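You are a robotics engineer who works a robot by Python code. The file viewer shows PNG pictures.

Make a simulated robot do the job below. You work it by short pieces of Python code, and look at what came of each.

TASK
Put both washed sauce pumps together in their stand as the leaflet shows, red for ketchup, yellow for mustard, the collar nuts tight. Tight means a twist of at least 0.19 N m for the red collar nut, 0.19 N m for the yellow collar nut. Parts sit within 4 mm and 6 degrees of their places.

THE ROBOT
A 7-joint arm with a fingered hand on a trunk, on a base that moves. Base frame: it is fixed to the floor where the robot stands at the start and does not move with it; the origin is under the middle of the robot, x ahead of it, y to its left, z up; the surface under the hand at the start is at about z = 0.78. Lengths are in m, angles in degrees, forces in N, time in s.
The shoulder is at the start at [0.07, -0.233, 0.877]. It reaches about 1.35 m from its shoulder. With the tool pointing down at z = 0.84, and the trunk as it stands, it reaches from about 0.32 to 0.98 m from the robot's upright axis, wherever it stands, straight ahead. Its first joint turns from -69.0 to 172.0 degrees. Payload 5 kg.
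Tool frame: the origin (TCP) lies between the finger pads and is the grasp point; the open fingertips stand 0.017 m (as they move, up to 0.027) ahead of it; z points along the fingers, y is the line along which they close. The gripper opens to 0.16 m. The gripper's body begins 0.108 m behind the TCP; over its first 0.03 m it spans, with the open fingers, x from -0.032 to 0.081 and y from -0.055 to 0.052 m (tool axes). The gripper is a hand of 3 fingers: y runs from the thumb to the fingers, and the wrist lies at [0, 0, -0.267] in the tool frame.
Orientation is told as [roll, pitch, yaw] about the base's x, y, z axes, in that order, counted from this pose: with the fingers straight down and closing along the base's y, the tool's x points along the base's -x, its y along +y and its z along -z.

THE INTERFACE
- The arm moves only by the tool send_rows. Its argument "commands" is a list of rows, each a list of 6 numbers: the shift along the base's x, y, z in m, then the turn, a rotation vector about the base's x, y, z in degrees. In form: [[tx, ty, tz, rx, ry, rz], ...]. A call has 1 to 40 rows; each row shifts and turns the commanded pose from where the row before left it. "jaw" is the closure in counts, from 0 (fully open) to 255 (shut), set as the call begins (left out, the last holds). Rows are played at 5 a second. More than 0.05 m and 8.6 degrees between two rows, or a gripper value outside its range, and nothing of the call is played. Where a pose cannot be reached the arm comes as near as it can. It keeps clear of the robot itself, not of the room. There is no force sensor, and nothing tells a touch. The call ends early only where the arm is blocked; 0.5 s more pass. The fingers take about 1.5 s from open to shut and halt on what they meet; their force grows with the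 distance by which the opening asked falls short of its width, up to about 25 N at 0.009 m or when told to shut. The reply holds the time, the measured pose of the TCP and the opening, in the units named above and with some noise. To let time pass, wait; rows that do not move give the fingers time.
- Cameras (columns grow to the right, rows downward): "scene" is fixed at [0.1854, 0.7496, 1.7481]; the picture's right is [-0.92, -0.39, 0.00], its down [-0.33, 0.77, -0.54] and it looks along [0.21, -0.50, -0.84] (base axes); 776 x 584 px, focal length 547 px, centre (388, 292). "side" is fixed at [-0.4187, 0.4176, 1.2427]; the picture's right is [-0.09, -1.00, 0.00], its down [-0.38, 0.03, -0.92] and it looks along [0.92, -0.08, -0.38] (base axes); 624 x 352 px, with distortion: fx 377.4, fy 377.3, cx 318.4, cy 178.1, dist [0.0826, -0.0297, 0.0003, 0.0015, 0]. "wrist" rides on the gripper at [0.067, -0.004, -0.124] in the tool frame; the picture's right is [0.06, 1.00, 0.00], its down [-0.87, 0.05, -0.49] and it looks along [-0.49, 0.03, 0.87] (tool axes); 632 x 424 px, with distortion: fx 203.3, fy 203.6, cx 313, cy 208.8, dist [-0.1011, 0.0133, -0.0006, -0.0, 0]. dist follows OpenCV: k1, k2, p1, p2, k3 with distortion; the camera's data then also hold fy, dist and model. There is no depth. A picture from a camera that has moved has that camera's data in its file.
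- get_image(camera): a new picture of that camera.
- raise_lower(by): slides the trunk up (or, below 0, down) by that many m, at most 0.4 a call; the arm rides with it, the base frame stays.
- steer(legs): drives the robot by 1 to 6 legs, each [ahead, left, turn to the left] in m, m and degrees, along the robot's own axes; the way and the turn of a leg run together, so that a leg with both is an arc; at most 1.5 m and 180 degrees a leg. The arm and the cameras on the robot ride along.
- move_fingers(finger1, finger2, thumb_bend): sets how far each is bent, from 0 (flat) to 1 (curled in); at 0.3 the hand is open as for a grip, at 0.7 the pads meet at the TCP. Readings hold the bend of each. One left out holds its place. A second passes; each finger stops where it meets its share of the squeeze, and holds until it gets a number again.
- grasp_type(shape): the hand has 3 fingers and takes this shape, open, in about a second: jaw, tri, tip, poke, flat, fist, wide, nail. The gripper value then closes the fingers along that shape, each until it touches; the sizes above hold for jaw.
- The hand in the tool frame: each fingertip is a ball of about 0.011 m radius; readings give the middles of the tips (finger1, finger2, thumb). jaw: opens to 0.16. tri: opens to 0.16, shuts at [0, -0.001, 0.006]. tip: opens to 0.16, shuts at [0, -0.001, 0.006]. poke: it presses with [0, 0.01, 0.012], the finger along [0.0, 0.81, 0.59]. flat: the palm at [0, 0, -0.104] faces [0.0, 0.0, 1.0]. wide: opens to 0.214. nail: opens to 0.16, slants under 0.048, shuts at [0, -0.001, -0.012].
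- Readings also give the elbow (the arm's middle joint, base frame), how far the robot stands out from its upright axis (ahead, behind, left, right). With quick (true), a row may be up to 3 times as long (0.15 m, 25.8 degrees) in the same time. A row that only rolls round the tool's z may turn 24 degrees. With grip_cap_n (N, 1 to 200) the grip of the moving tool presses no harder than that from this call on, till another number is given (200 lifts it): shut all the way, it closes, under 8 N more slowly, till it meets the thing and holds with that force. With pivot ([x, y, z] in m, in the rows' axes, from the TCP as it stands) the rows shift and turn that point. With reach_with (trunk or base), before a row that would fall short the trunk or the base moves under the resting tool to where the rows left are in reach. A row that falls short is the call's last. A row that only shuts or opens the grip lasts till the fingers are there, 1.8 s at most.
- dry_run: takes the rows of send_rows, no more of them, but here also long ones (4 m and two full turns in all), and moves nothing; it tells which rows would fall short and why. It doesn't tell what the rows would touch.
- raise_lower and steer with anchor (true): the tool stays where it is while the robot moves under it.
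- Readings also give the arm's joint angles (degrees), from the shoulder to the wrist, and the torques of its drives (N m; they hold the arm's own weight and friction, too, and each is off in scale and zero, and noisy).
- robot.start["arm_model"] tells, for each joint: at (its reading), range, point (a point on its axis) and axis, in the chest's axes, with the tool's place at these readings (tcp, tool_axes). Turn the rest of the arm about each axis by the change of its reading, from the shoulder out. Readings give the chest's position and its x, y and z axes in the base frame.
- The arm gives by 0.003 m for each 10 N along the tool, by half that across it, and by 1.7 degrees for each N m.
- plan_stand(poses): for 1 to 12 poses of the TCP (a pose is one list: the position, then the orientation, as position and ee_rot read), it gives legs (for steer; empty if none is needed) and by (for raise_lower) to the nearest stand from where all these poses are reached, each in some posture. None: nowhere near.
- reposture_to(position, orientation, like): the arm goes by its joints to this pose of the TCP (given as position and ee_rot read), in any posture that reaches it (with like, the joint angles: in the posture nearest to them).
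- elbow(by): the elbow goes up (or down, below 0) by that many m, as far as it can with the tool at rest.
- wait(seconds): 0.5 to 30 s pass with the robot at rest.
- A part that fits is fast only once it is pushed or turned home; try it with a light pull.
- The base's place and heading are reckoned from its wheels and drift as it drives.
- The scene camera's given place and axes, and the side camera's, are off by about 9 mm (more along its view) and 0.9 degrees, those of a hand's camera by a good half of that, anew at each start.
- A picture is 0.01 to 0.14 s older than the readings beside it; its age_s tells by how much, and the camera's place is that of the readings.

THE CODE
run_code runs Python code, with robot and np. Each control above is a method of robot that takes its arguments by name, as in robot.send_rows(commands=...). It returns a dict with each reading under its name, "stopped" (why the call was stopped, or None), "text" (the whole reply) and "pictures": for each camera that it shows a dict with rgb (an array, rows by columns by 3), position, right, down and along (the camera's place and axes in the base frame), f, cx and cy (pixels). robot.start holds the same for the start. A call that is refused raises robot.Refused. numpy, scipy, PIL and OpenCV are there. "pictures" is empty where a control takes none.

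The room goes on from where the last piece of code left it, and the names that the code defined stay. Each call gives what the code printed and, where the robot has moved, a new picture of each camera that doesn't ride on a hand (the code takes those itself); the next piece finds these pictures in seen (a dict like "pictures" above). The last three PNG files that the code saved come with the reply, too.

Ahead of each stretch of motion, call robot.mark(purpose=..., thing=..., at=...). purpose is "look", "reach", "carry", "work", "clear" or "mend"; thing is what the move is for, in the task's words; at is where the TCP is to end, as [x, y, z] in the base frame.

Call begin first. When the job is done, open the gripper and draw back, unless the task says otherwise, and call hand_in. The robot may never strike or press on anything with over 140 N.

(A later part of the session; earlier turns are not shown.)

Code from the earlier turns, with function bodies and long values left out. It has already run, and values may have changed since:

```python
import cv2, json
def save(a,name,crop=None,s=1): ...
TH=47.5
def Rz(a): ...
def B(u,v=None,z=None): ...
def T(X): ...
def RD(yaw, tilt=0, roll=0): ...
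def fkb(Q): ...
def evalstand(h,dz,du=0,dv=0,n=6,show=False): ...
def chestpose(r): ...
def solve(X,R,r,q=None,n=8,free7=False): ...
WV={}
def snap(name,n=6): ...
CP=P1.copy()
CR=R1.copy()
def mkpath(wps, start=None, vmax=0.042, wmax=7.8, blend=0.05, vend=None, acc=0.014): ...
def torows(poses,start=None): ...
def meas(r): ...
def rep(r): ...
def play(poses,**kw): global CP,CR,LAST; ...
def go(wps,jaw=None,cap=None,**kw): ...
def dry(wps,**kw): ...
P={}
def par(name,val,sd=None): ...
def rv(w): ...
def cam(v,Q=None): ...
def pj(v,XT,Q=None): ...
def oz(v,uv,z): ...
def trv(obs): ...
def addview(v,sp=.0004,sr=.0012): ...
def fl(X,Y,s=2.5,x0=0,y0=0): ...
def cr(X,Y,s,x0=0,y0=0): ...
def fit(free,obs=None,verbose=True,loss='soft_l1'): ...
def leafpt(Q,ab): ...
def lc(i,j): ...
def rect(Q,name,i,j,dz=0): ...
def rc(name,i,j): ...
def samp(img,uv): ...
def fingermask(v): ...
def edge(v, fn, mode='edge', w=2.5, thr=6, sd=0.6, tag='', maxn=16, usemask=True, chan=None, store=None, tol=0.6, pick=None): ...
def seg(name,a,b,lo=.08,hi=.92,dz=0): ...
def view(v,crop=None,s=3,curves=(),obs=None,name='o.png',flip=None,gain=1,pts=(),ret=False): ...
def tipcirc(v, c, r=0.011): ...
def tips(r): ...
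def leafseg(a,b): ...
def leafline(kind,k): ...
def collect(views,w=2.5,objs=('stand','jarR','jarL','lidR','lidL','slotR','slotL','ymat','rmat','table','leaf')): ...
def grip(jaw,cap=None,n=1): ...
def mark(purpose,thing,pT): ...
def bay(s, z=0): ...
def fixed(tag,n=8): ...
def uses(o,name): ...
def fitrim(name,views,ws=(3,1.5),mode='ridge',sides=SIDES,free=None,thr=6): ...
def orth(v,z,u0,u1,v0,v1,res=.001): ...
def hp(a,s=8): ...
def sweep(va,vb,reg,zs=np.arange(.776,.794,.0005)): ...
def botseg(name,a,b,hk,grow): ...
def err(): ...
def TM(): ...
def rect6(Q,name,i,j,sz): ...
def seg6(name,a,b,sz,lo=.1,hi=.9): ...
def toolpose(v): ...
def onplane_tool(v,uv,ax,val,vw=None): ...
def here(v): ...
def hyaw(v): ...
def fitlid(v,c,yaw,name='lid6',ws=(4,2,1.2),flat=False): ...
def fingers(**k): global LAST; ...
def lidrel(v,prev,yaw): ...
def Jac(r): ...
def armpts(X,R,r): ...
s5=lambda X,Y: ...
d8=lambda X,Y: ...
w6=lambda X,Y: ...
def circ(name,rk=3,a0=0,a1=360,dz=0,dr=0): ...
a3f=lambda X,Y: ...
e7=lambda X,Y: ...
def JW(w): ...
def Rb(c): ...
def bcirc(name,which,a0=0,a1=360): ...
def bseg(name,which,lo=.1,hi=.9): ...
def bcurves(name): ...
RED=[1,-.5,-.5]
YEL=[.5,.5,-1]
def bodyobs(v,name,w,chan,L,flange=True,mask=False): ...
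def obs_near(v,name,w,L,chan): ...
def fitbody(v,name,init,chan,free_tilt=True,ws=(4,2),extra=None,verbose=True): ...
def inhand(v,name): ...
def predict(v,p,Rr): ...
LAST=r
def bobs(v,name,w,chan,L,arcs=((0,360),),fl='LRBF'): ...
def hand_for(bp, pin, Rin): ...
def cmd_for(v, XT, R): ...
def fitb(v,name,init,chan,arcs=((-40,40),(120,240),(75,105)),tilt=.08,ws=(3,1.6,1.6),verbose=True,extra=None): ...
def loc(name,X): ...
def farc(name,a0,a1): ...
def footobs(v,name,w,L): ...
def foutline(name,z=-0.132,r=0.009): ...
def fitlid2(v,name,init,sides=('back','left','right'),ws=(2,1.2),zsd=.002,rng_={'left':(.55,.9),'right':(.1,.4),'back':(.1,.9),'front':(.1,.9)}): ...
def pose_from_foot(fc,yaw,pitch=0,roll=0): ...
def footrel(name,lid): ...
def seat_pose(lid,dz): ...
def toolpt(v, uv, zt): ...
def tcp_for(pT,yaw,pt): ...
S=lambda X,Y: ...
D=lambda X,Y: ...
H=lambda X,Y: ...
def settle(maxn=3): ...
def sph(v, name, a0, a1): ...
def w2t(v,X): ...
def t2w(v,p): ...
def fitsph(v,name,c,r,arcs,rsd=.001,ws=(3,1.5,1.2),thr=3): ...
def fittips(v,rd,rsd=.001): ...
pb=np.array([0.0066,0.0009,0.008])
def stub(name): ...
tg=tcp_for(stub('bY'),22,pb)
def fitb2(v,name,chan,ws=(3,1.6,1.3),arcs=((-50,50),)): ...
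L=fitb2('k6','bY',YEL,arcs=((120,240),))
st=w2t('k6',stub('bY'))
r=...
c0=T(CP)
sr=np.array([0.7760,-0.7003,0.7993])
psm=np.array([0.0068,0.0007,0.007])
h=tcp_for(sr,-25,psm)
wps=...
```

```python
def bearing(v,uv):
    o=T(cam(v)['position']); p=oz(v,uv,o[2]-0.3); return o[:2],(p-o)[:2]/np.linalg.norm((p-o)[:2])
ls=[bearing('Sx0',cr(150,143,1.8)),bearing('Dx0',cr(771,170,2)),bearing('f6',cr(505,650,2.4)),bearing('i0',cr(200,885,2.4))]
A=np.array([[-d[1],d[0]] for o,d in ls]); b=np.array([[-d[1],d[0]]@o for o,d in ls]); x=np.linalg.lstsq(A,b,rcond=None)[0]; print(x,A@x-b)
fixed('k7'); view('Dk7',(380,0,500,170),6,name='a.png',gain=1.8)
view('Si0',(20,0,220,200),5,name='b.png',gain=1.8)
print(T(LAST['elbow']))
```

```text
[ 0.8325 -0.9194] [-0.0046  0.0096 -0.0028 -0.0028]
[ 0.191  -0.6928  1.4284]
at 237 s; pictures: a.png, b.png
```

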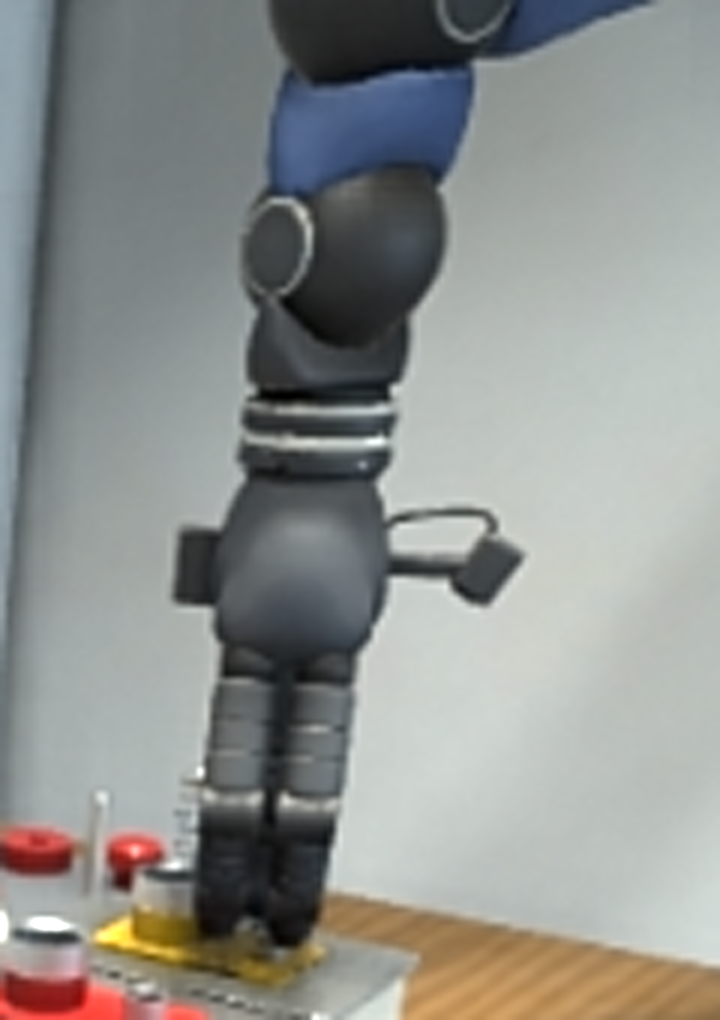

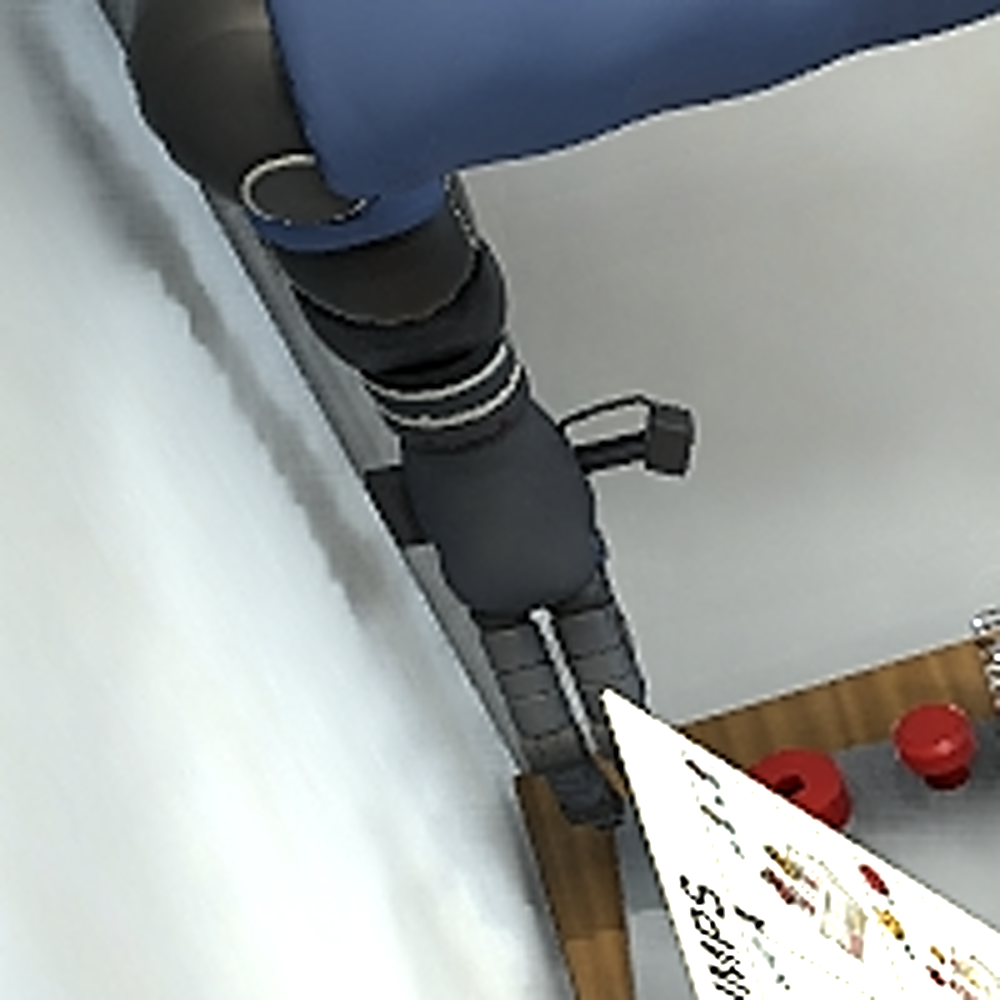

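```python
view('k1',None,2.4,name='a.png',gain=1.6)
print(robot.start['arm_model'])
def planept(v,uv,ax,val):
    X,R=meas(LAST) if v[0] in 'SD' else toolpose(v)
    c=cam(v); o=R.T@(np.array(c['position'])-X); z=T(c['position'])[2]; p=oz(v,uv,z-0.3)
    d=R.T@(B(p)-np.array(c['position'])); return o+d*(val-o[ax])/d[ax]
for nm,uv in (('box',(177,530)),('box',(175,600)),('wrist',(240,245)),('wristR',(447,225)),('up',(268,10)),('cam',(523,555)),('camlow',(482,605)),('palm',(213,600)),('palmR',(388,560))):
    print(nm,planept('Dk7',cr(*uv,6,380,0),1,0).round(3))
```

```text
{'at': [169.46, -16.58, -103.17, 67.89, 61.24, 97.49, -131.68], 'range': [[-66.0, 170.0], [-23.0, 147.0], [-147.0, 147.0], [2.0, 144.0], [-84.0, 84.0], [-115.0, 115.0], [-172.0, 172.0]], 'point': [[0.0686, -0.1456, 0.0006], [0.0686, -0.2335, 0.0006], [0.0979, -0.1855, 0.1594], [0.1727, -0.0383, 0.5181], [0.2723, 0.3707, 0.5825], [0.2025, 0.4328, 0.5947], [0.2026, 0.4328, 0.5397]], 'axis': [[0.0, -1.0, -0.0003], [0.9834, 0.0001, -0.1813], [0.1738, 0.285, 0.9426], [-0.9693, 0.2184, 0.1127], [0.0956, -0.0872, 0.9916], [-0.6648, -0.747, -0.0016], [0.0018, 0.0005, -1.0]], 'slides': [False, False, False, False, False, False, False], 'tcp': [0.203, 0.433, 0.3279], 'tool_axes': [[-1.0, -0.0002, -0.0018], [-0.0002, 1.0, 0.0005], [0.0018, 0.0005, -1.0]]}
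box [-0.05   0.    -0.157]
box [-0.048  0.    -0.128]
wrist [-0.038  0.    -0.269]
wristR [ 0.038  0.    -0.277]
up [-0.038  0.    -0.352]
cam [ 0.086  0.    -0.154]
camlow [ 0.074  0.    -0.133]
palm [-0.032  0.    -0.129]
palmR [ 0.035  0.    -0.149]
at 237 s; pictures: a.png
```

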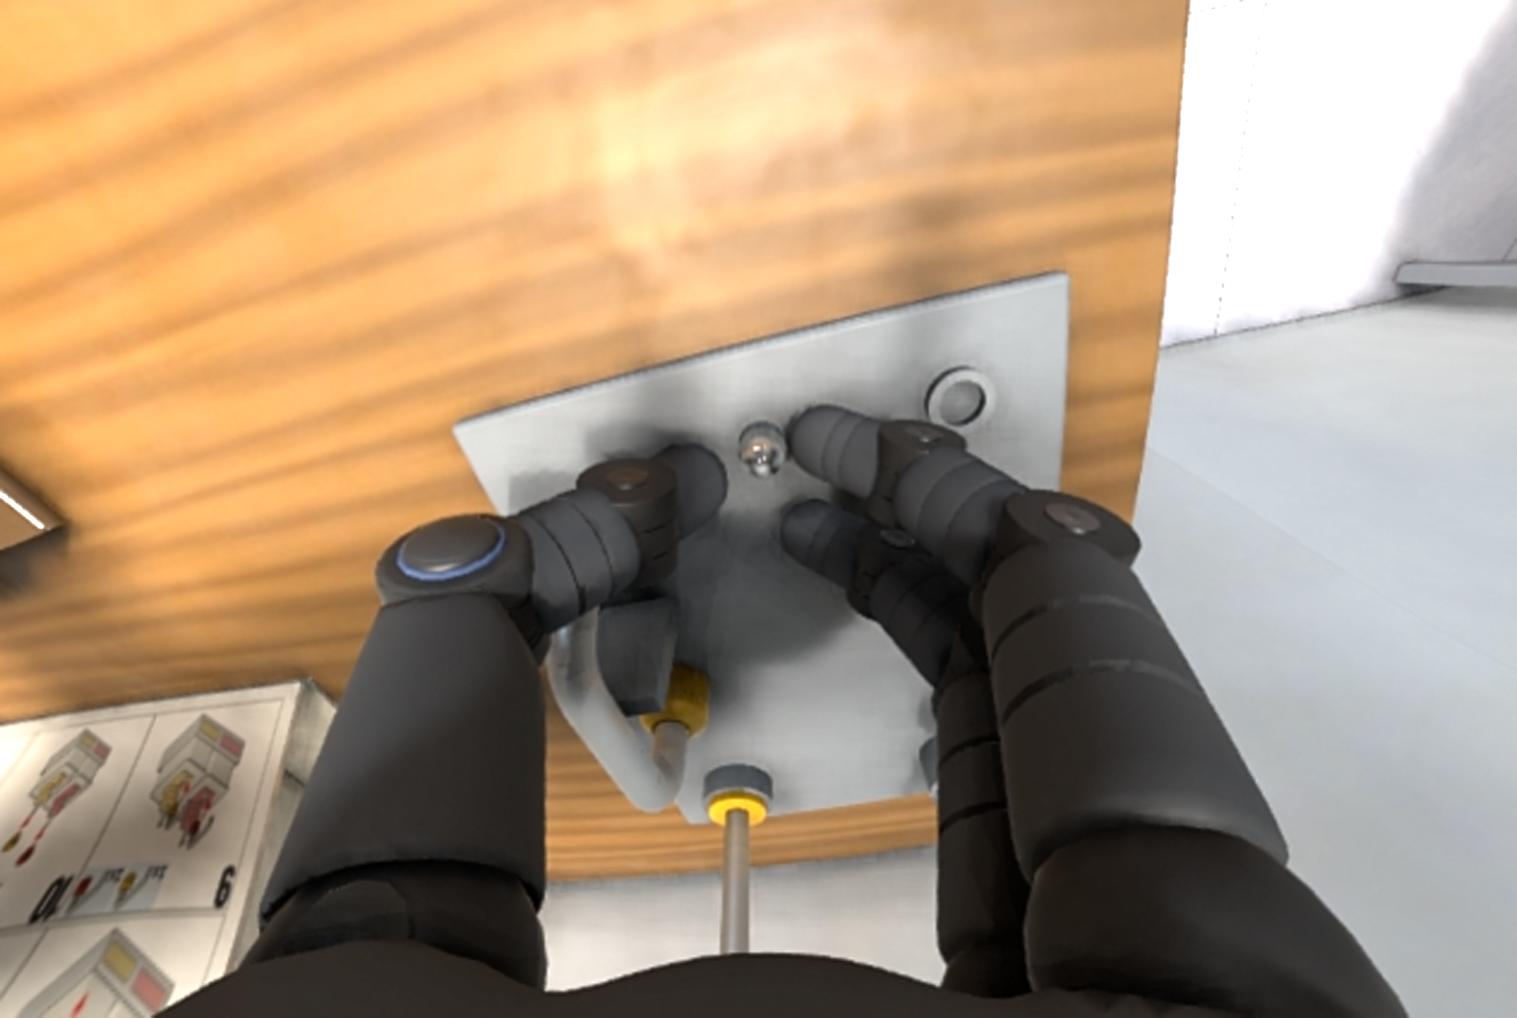

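```python
print('wall/floor',oz('k1',cr(1165,347,2.4),0.0),oz('k1',cr(1390,297,2.4),0.0),'table back',oz('k1',cr(800,866,2.4),0.785))
for nm,uv,x in (('DIP1',(920,437),.026),('PIP1',(1070,517),.027),('DIPt',(626,480),.013),('PIPt',(450,550),.015)): print(nm,planept('k1',cr(*uv,2.4),0,x).round(3))
def handspheres(w):
    s=w/2+0.011; out=[]
    for x,sg,r in ((0.015,1,0.0105),(-0.015,1,0.0105),(0,-1,0.012)):
        ch=[np.array([x,sg*s,0.006]),np.array([x,sg*(s+0.016),-0.016]),np.array([x,sg*(s*0.55+0.038),-0.047]),np.array([x,sg*0.036,-0.105])]
        for k,(a,b) in enumerate(zip(ch[:-1],ch[1:])):
            for t in np.linspace(0,1,6): out.append(np.r_[a+t*(b-a),r+0.001*(k+t)])
    for y in (-0.02,0,0.02): out.append([0,y,-0.135,0.036])
    for y in (-0.015,0.015):
        for z in (-0.13,-0.155): out.append([-0.045,y,z,0.006])
    out+=[[0.072,-0.004,-0.145,0.018],[0,0,-0.2,0.034],[0,0,-0.267,0.042],[0,0,-0.36,0.055]]
    return np.array(out)
def caps(a,b,r,n=10): return [np.r_[np.array(a)+t*(np.array(b)-np.array(a)),r] for t in np.linspace(0,1,n)]
obst=np.array(caps([0.7652,-0.6347,0.8213],[0.7537,-0.631,0.842],0.0063,6)+caps([0.7537,-0.631,0.842],[0.69,-0.624,0.842],0.0063))
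sr=np.array([0.7760,-0.7003,0.7993])
def Rlean(yaw,lean,axis_tool=(0.461,0.887,0)):
    return RD(yaw)@rv(np.array(axis_tool)*np.radians(lean))
for yaw in (-5,-10,-15,-20,-25):
    for lean in (0,-6,-10,-14):
        R=Rlean(yaw,lean); Rt=Rz(-TH)@R; t=sr-Rt@psm; H_=handspheres(0.018); W=t+H_[:,:3]@Rt.T
        wall=0.836-(W[:,0]+H_[:,3]); d=np.linalg.norm(W[:,None]-obst[None,:,:3],axis=2)-H_[:,3:4]-obst[None,:,3]
        print(yaw,lean,'wall %.3f (z %.2f) spout %.3f'%(wall.min(),H_[wall.argmin(),2],d.min()),'low',(W[:,2]-H_[:,3])[[0,18,36]].round(4),'wrist',W[-2].round(3))
```

```text
wall/floor [0.8662 0.8941 0.    ] [0.8648 1.4024 0.    ] table back [0.843  0.0784 0.785 ]
DIP1 [ 0.026  0.038 -0.015]
PIP1 [ 0.027  0.055 -0.051]
DIPt [ 0.013 -0.03  -0.021]
PIPt [ 0.015 -0.054 -0.055]
-5 0 wall -0.002 (z -0.36) spout 0.010 low [0.7898 0.7898 0.7883] wrist [ 0.783 -0.702  1.073]
-5 -6 wall 0.015 (z -0.13) spout 0.010 low [0.79   0.7927 0.7879] wrist [ 0.756 -0.713  1.072]
-5 -10 wall 0.024 (z -0.13) spout 0.010 low [0.7901 0.7947 0.7877] wrist [ 0.739 -0.72   1.07 ]
-5 -14 wall 0.027 (z 0.01) spout 0.011 low [0.7902 0.7966 0.7874] wrist [ 0.721 -0.727  1.067]
-10 0 wall -0.002 (z -0.36) spout 0.011 low [0.7898 0.7898 0.7883] wrist [ 0.783 -0.702  1.073]
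-10 -6 wall 0.014 (z -0.13) spout 0.011 low [0.79   0.7927 0.7879] wrist [ 0.755 -0.711  1.072]
-10 -10 wall 0.024 (z -0.13) spout 0.011 low [0.7901 0.7947 0.7877] wrist [ 0.737 -0.716  1.07 ]
-10 -14 wall 0.026 (z 0.01) spout 0.011 low [0.7902 0.7966 0.7874] wrist [ 0.719 -0.722  1.067]
-15 0 wall -0.001 (z -0.36) spout 0.013 low [0.7898 0.7898 0.7883] wrist [ 0.782 -0.703  1.073]
-15 -6 wall 0.015 (z -0.13) spout 0.012 low [0.79   0.7927 0.7879] wrist [ 0.754 -0.709  1.072]
-15 -10 wall 0.023 (z -0.02) spout 0.012 low [0.7901 0.7947 0.7877] wrist [ 0.736 -0.713  1.07 ]
-15 -14 wall 0.025 (z 0.01) spout 0.011 low [0.7902 0.7966 0.7874] wrist [ 0.718 -0.717  1.067]
-20 0 wall -0.001 (z -0.36) spout 0.014 low [0.7898 0.7898 0.7883] wrist [ 0.782 -0.703  1.073]
-20 -6 wall 0.015 (z -0.13) spout 0.014 low [0.79   0.7927 0.7879] wrist [ 0.754 -0.707  1.072]
-20 -10 wall 0.020 (z -0.05) spout 0.013 low [0.7901 0.7947 0.7877] wrist [ 0.735 -0.709  1.07 ]
-20 -14 wall 0.023 (z -0.02) spout 0.012 low [0.7902 0.7966 0.7874] wrist [ 0.716 -0.712  1.067]
-25 0 wall -0.001 (z -0.36) spout 0.017 low [0.7898 0.7898 0.7883] wrist [ 0.782 -0.704  1.073]
-25 -6 wall 0.013 (z -0.05) spout 0.015 low [0.79   0.7927 0.7879] wrist [ 0.753 -0.705  1.072]
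-25 -10 wall 0.017 (z -0.05) spout 0.015 low [0.7901 0.7947 0.7877] wrist [ 0.734 -0.706  1.07 ]
-25 -14 wall 0.020 (z -0.02) spout 0.014 low [0.7902 0.7966 0.7874] wrist [ 0.715 -0.707  1.067]
at 237 s; pictures: none, as the robot has not moved
```

```python
RS=Rlean(-15,-6); RSt=Rz(-TH)@RS; psm=np.array([0.0068,0.0007,0.0075])
t=sr-RSt@psm; h=t+[0,0,0.026]; c0=T(CP); print(t)
wps=[(B(c0+[0,0,0.045]),RD(20),0.03),(B([0.56,-0.60,0.985]),RD(0)),(B([0.72,-0.705,0.95]),RS),(B([h[0],h[1],0.90]),RS),(B(h),RS,0.02)]
dry(wps)
mark('reach','small ball',t)
r=go(wps,blend=[0.025,0.08,0.05,0.03])
snap('l0')
view('l0',(250,120,390,250),7,[tipcirc('l0',sr,0.006)],name='a.png',gain=1.6)
```

```text
[ 0.7816 -0.7029  0.8074]
20 rows: every row is in reach
fingertips at the last pose, as now bent (base frame): [[1.025, 0.11, 0.826], [1.05, 0.125, 0.83], [1.058, 0.085, 0.828]]
t 242.0 T [ 0.7819 -0.7032  0.8338] err mm [ 0.3 -0.3  0.4] rot err [0.1 0.1 0. ] w 0.0152 bend [0.66, 0.66, 0.66] stop None
   q [97.5, 39.5, -122.9, 53.5, -63.6, 21.5, 22.4] tq [40.17, -4.7, 19.83, -8.19, 0.51, 0.26, 0.25]
at 242 s; pictures: scene, side, a.png
```

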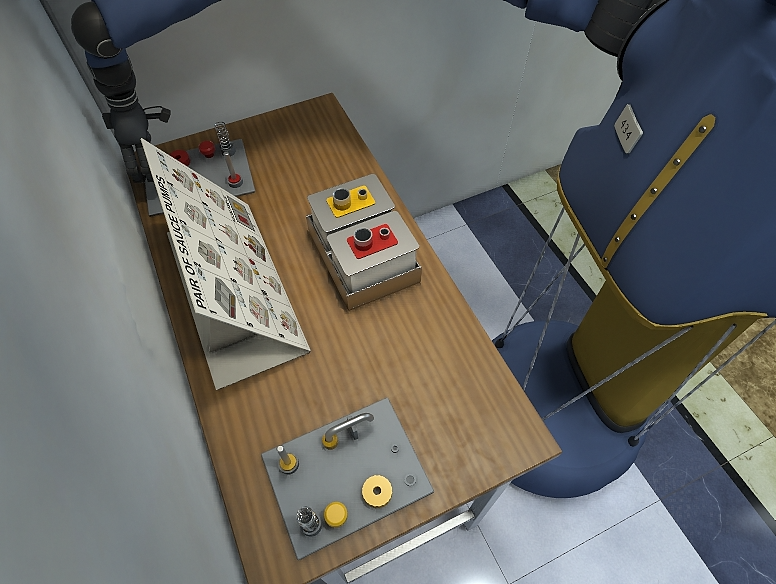

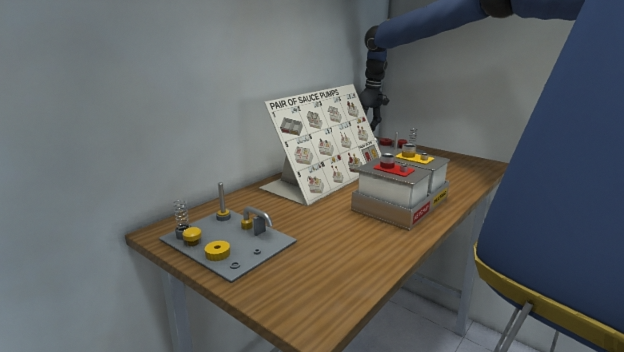

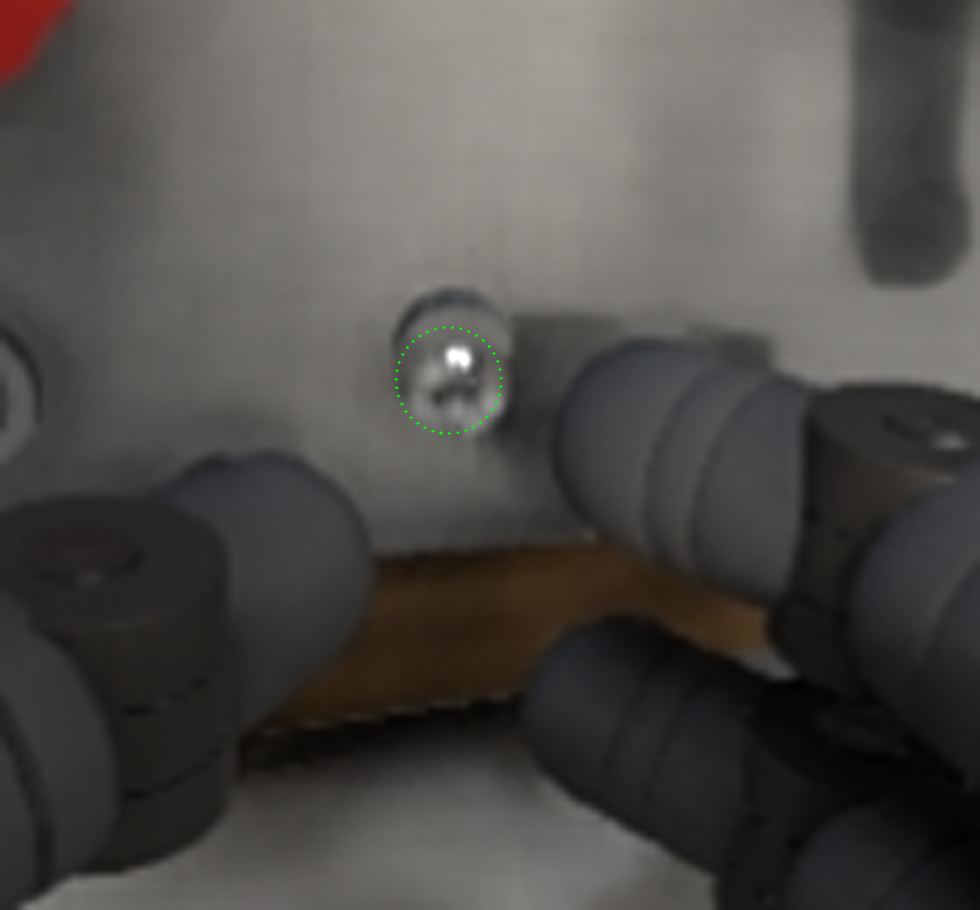

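```python
sr=oz('l0',cr(455,383,7,250,120),0.7993); print(sr)
t=sr-RSt@psm; t[2]-=0.0006
Xc,Rc=cmd_for('l0',t,RS); Xc=Xc+B([-0.0005,0.0005,0]); print(T(Xc)-T(CP))
r=go([(Xc+[0,0,0.008],Rc,0.010),(Xc,Rc,0.004)],blend=0.004); print(r['fingertips'])
snap('l1'); print(here('l1'))
view('l1',(260,150,380,245),9,[tipcirc('l1',t2w('l1',[0.0070,0.0007,0.007]),0.006)],name='a.png',gain=2.2)
```

```text
[ 0.7765 -0.6996  0.7993]
[-0.0011  0.0015 -0.0264]
t 243.3 T [ 0.7815 -0.7019  0.8069] err mm [ 1.  -0.5 -0.1] rot err [-0.1  0.  -0. ] w 0.0154 bend [0.66, 0.66, 0.66] stop None
   q [95.6, 39.4, -122.4, 53.2, -62.2, 20.6, 22.6] tq [36.72, -4.61, 17.25, -6.5, -0.02, 0.51, 0.24]
[[0.0152, 0.0195, 0.0069], [-0.0153, 0.0182, 0.0057], [0.0, -0.0201, 0.0054]]
[ 0.7805 -0.7018  0.8089]
at 243 s; pictures: scene, side, a.png
```

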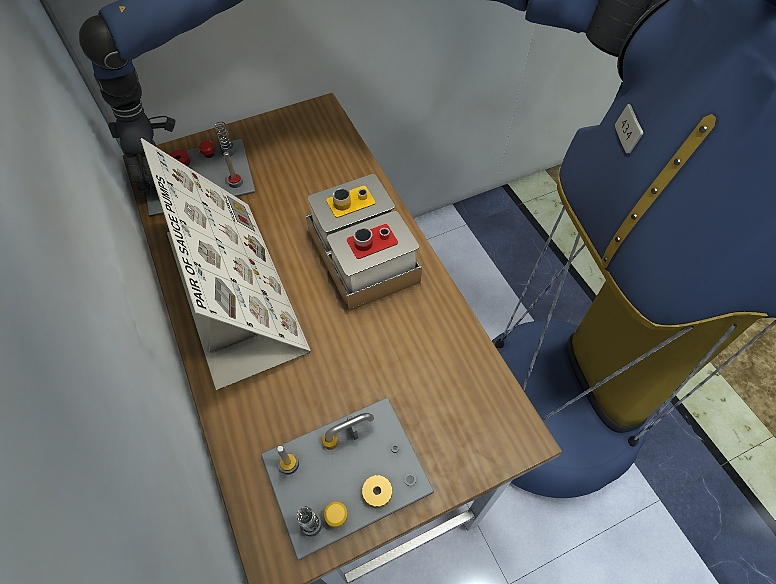

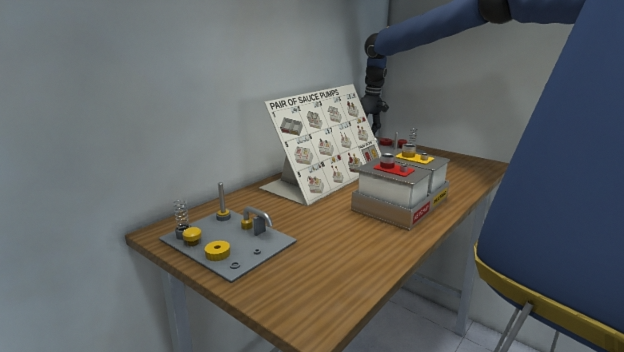

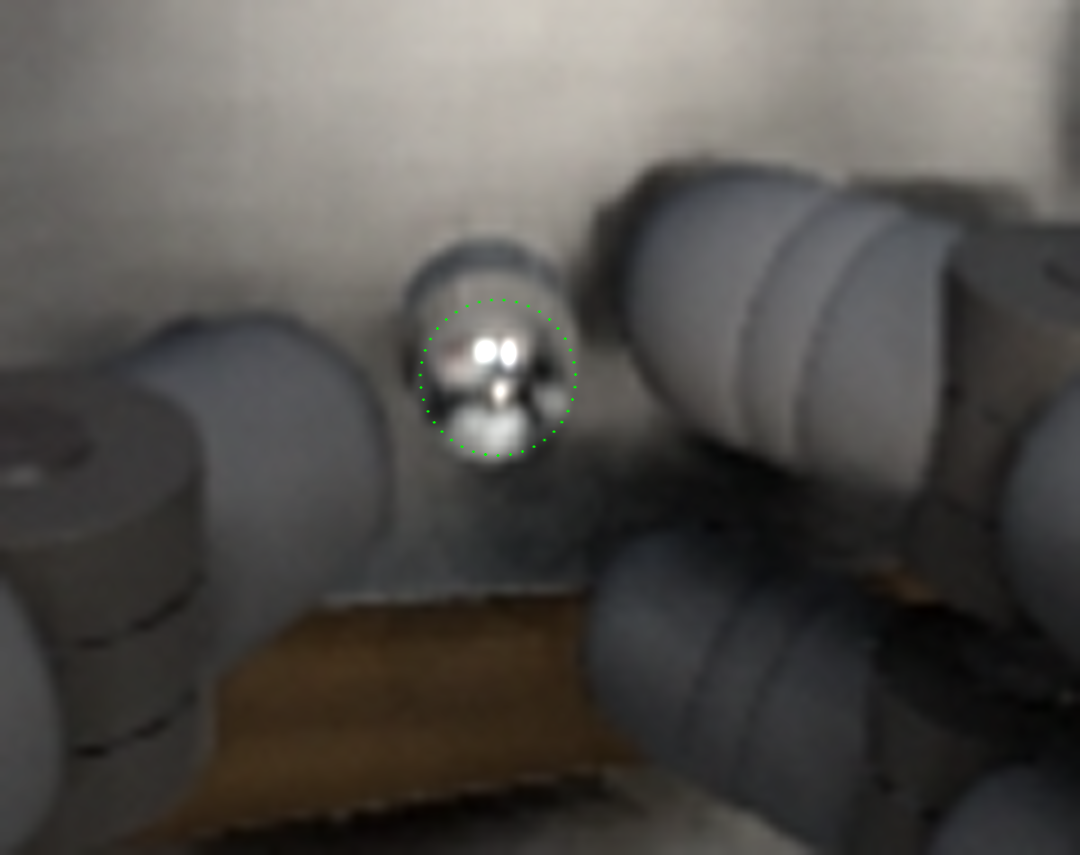

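```python
r=play([(CP+[0,0,0.0005],CR)]*3,jaw=255,grip_cap_n=3); print(r['fingertips']); settle()
snap('l2'); ims=[view('l2',(270,150,360,240),9,[tipcirc('l2',t2w('l2',[0.0070,0.0007,0.007]),0.006)],gain=2.2,ret=True)]
ft=np.array(LAST['fingertips'])
if 0.024<ft[0,1]-ft[2,1]<0.029:
    mark('carry','small ball',[0.398,-0.231,0.934])
    r=go([(CP+[0,0,0.010],None,0.004)]); print(r['fingertips'])
    snap('l3'); ims.append(view('l3',(270,150,360,240),9,[tipcirc('l3',t2w('l3',[0.0070,0.0007,0.007]),0.006)],gain=2.2,ret=True))
save(np.hstack(ims),'a.png')
```

```text
t 244.5 T [ 0.7808 -0.7032  0.8092] err mm [ 0.3 -1.8  1.7] rot err [ 0.1  0.1 -0.2] w 0.0027 bend [0.69, 0.71, 0.69] stop None
   q [95.6, 39.5, -122.4, 53.1, -62.3, 20.8, 22.5] tq [38.44, -3.31, 18.22, -6.56, 0.22, 0.44, 0.21]
[[0.0157, 0.0121, 0.007], [-0.015, 0.0086, 0.0063], [0.0002, -0.0136, 0.005]]
   settle 0.0021 [[0.0157, 0.0121, 0.007], [-0.0149, 0.01, 0.0051], [0.0002, -0.0136, 0.005]] [ 0.2 -1.7  2. ]
   settle 0.0021 [[0.0157, 0.0121, 0.007], [-0.0149, 0.01, 0.0051], [0.0002, -0.0136, 0.005]] [ 0.2 -1.7  2. ]
t 246.4 T [ 0.7806 -0.7016  0.8162] err mm [ 0.1 -0.2 -1.3] rot err [ 0.1  0.  -0.1] w 0.0012 bend [0.69, 0.71, 0.69] stop None
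   q [96.2, 39.6, -122.2, 53.4, -62.9, 20.8, 22.5] tq [39.12, -4.66, 18.85, -8.33, 0.32, 0.37, 0.19]
[[0.0157, 0.0121, 0.007], [-0.0149, 0.01, 0.0051], [0.0002, -0.0136, 0.005]]
at 246 s; pictures: scene, side, a.png
```

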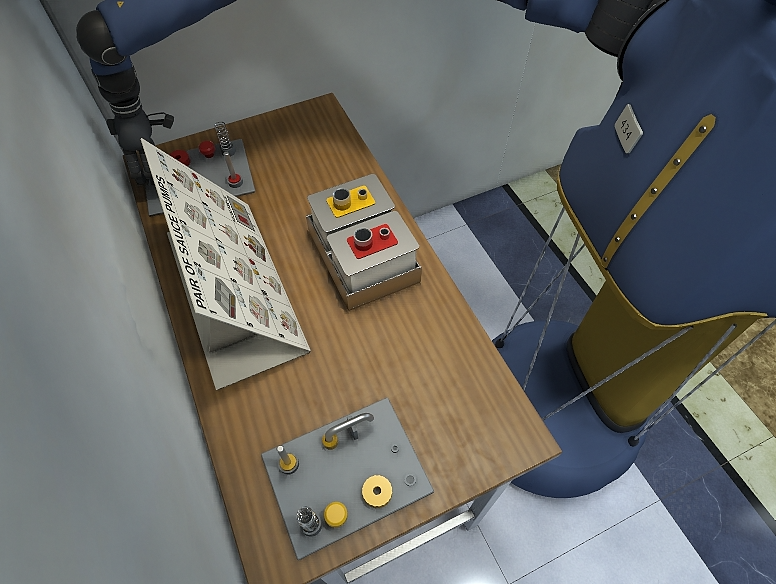

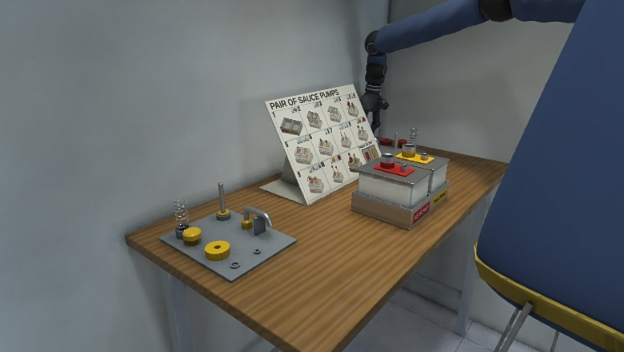

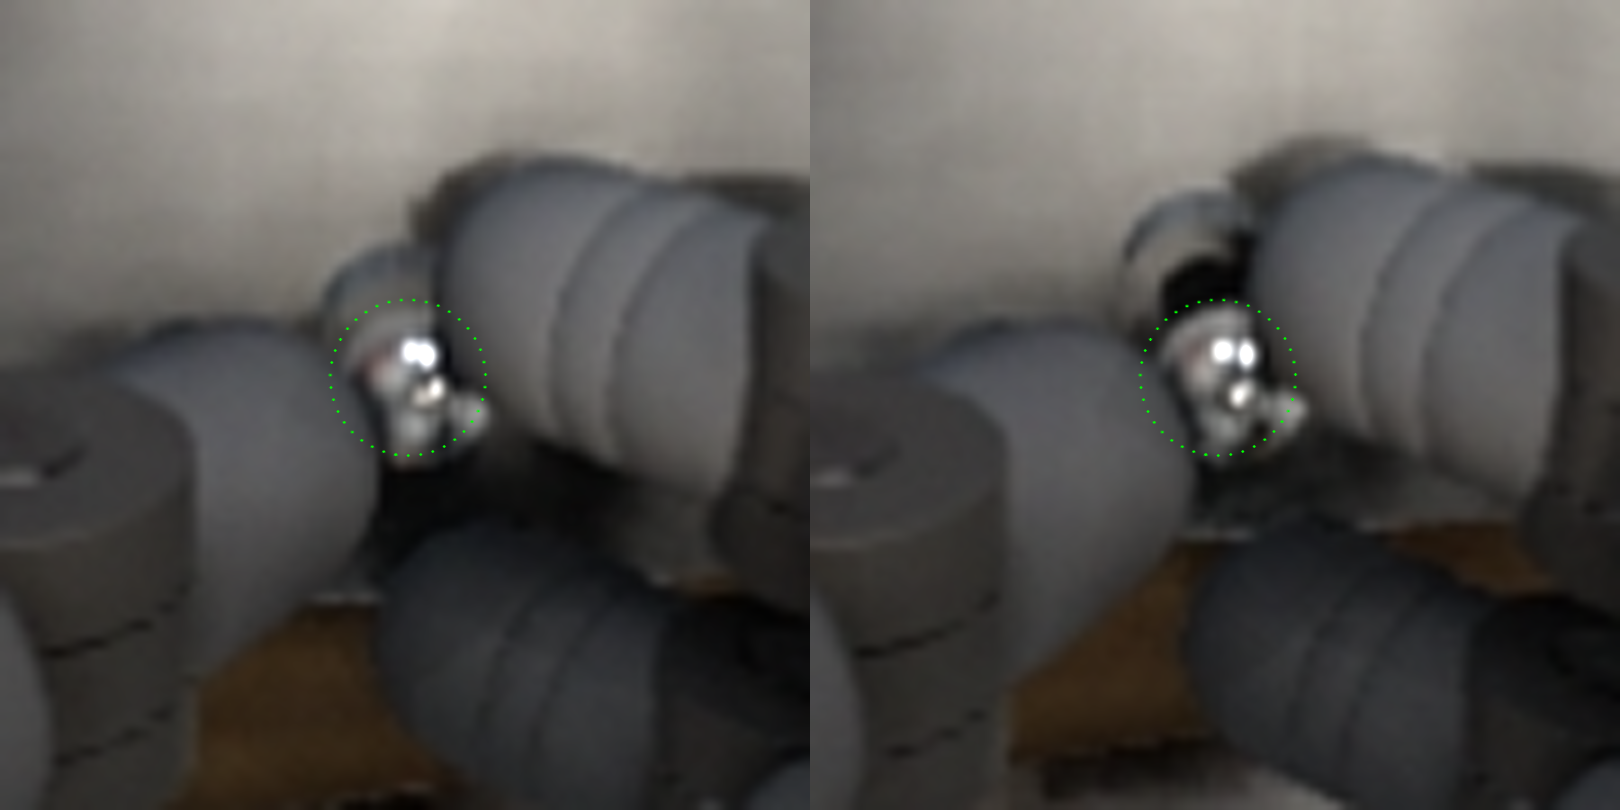

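```python
r=robot.wait(seconds=1.0); LAST=r; print(r['grip_width'],r['fingertips'])
snap('l4')
save(np.hstack([view(v,(290,165,345,220),10,gain=2.2,ret=True) for v in ('k4','l3','l4')]),'a.png')
def shift(v1,v2,box):
    x0,y0,x1,y1=box; a=WV[v1]['rgb'].mean(2).astype(np.float32); b=WV[v2]['rgb'].mean(2).astype(np.float32)
    M=np.float32([[1,0,x0],[0,1,y0]]); cc,M=cv2.findTransformECC(a[y0:y1,x0:x1].copy(),b,M,cv2.MOTION_TRANSLATION,(3,100,1e-5),None,1); return (M[:,2]-[x0,y0]).round(2),round(cc,3)
print(shift('l3','l4',(309,184,325,200)))
```

```text
0.0012 [[0.0157, 0.0121, 0.007], [-0.0149, 0.01, 0.0051], [0.0002, -0.0136, 0.005]]
(array([-0.01,  0.  ]), 1.0)
at 247 s; pictures: scene, side, a.png
```

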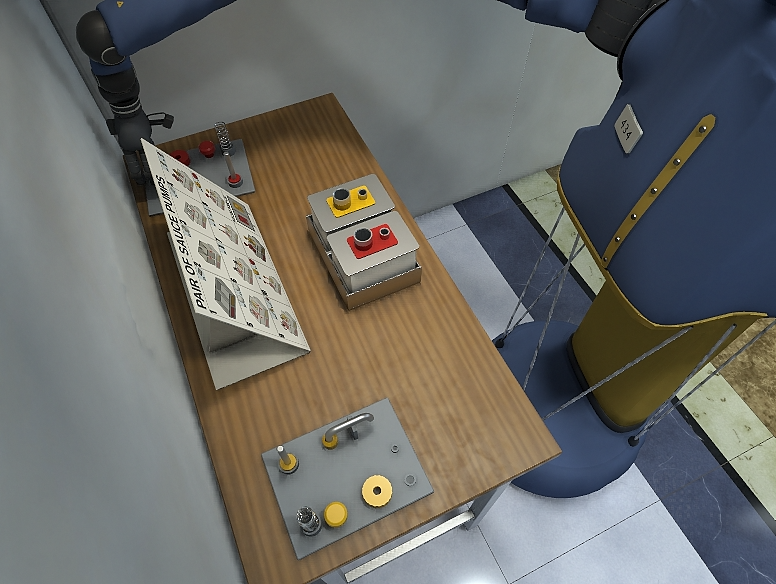

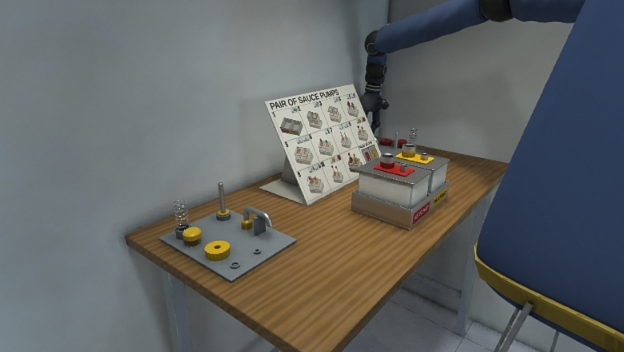

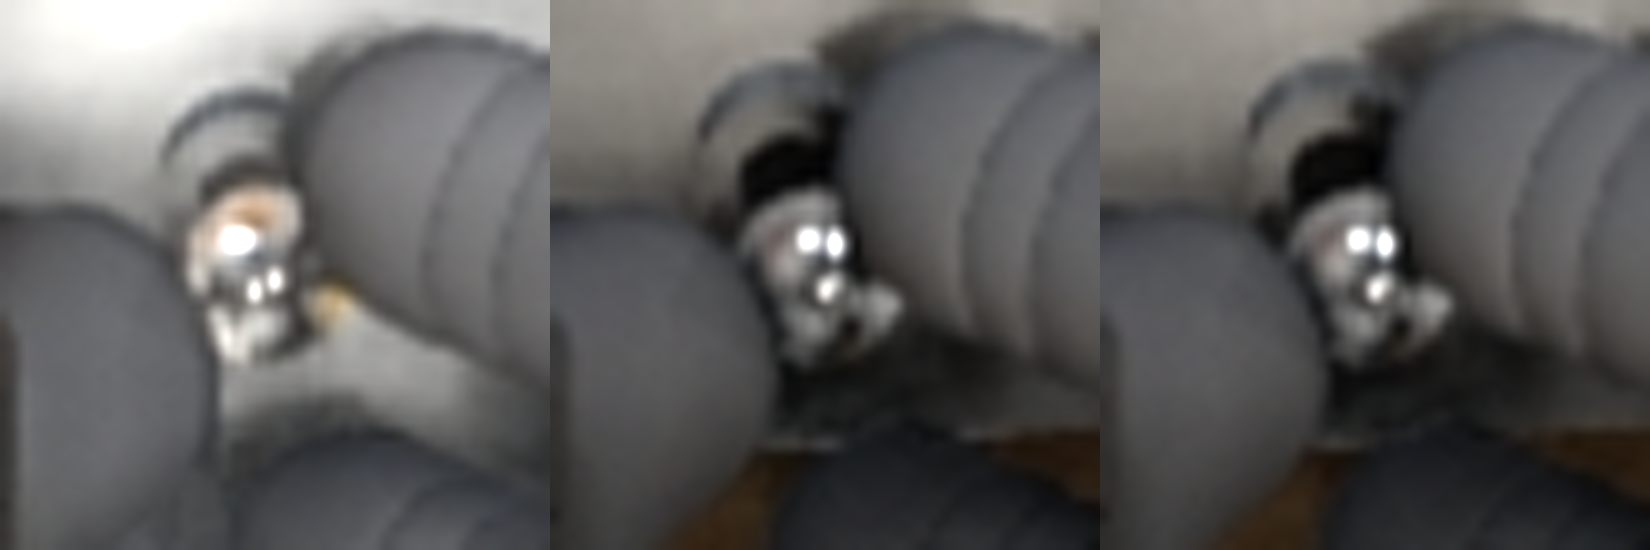

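```python
pb=np.array([0.0062,0.0014,0.008]); print(stub('bR'))
tg=tcp_for(stub('bR')+[0,0.0008,0],22,pb); tg[2]=0.941; c0=T(CP)
wps=[(B([c0[0]-0.002,c0[1],0.90]),None,0.025),(B([0.70,-0.70,0.96]),RD(-10)),(B([0.55,-0.60,0.99]),RD(0)),(B([0.41,-0.40,0.99]),RD(15)),(B([tg[0],tg[1],0.985]),RD(22)),(B(tg),RD(22),0.012)]
r=go(wps,blend=[0.04,0.05,0.08,0.06,0.025],acc=0.008); print(r['fingertips'])
snap('l5')
L=fitb2('l5','bR',RED,arcs=((120,240),))
view('l5',(240,130,400,270),7,bcurves('bR')+[tipcirc('l5',t2w('l5',pb),0.006)],obs=L,name='a.png',gain=1.5)
```

```text
[ 0.3925 -0.2322  0.9166]
t 253.1 T [ 0.3994 -0.2313  0.9424] err mm [ 0.7 -0.9  1.4] rot err [-0.1  0.2 -0.2] w 0.002 bend [0.69, 0.71, 0.69] stop None
   q [115.7, 39.6, -117.8, 138.7, -68.7, 5.1, 62.4] tq [27.43, -8.39, 20.41, -2.28, 0.04, 0.28, 0.2]
[[0.0152, 0.0109, 0.0068], [-0.0149, 0.01, 0.0051], [0.0002, -0.0136, 0.005]]
bR [ 0.4386 -0.2315  0.9314] 180.31 rms 0.39 6 neck tool [-0.0367 -0.0155  0.0107] stub tool [0.0067 0.0015 0.0275]
at 253 s; pictures: scene, side, a.png
```

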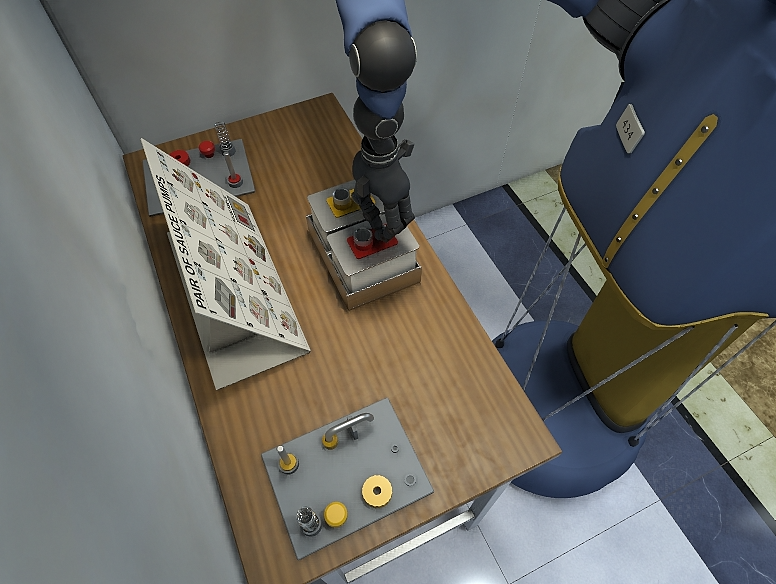

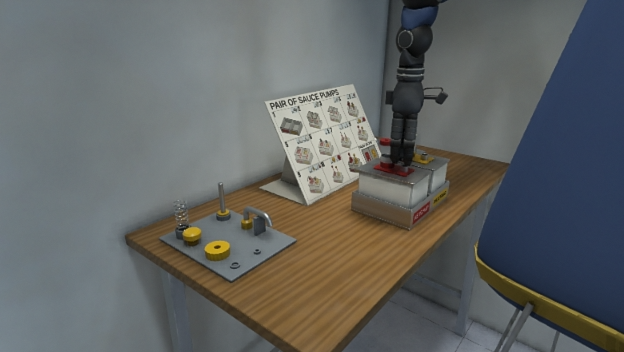

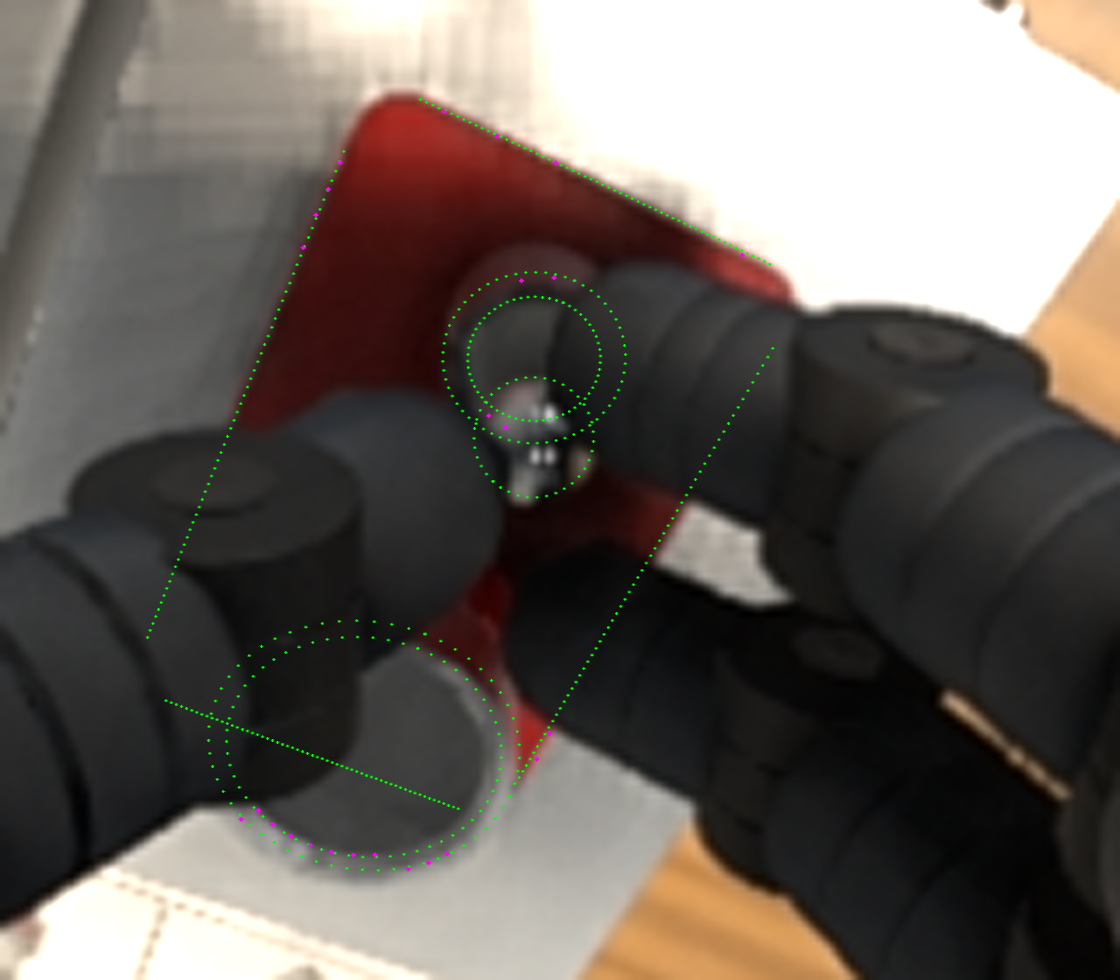

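```python
r=go([(CP+CR@np.array([0.0,0.0003,0.0095]),None,0.004)])
snap('l6'); P['bR'][2]=0.9338; L=fitb2('l6','bR',RED,arcs=((120,240),))
ims=[view('l6',(260,140,380,270),7,bcurves('bR')+[tipcirc('l6',t2w('l6',pb),0.006)],obs=L,gain=1.6,ret=True)]
st=w2t('l6',stub('bR'))
if np.linalg.norm((st-pb)[:2])<0.0022:
    mark('clear','small ball',T(CP)+[0,0,0.04])
    r=grip(JW(0.016)); snap('l7')
    ims.append(view('l7',(260,140,380,270),7,bcurves('bR'),gain=1.6,ret=True))
save(np.hstack(ims),'a.png')
fixed('l7')
view('Sl7',(195,105,255,195),11,name='b.png',gain=1.5)
view('Dl7',(165,190,205,250),16,name='c.png',gain=1.4)
```

```text
t 253.9 T [ 0.399  -0.2307  0.9349] err mm [ 0.4 -0.6  3.4] rot err [-0.   0.3 -0.2] w 0.0019 bend [0.71, 0.71, 0.69] stop None
   q [115.4, 39.4, -118.6, 138.5, -68.1, 4.5, 62.2] tq [25.21, -9.26, 16.54, -2.32, -0.3, 0.19, 0.19]
bR [ 0.4388 -0.2325  0.9353] 179.88 rms 0.26 5 neck tool [-0.0362 -0.016   0.0001] stub tool [0.007  0.0014 0.0169]
t 255.7 T [ 0.3996 -0.2311  0.9325] err mm [ 0.9 -0.9  1. ] rot err [-0.1  0.2 -0.2] w 0.0149 bend [0.65, 0.66, 0.67] stop None
   q [115.3, 39.4, -118.7, 138.5, -68.0, 4.1, 62.2] tq [27.76, -7.71, 20.39, -1.69, -0.01, 0.23, 0.28]
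   tips [[0.0154, 0.0194, 0.0067], [-0.0152, 0.0183, 0.0058], [0.0001, -0.0201, 0.0046]]
at 256 s; pictures: scene, side, a.png, b.png, c.png
```

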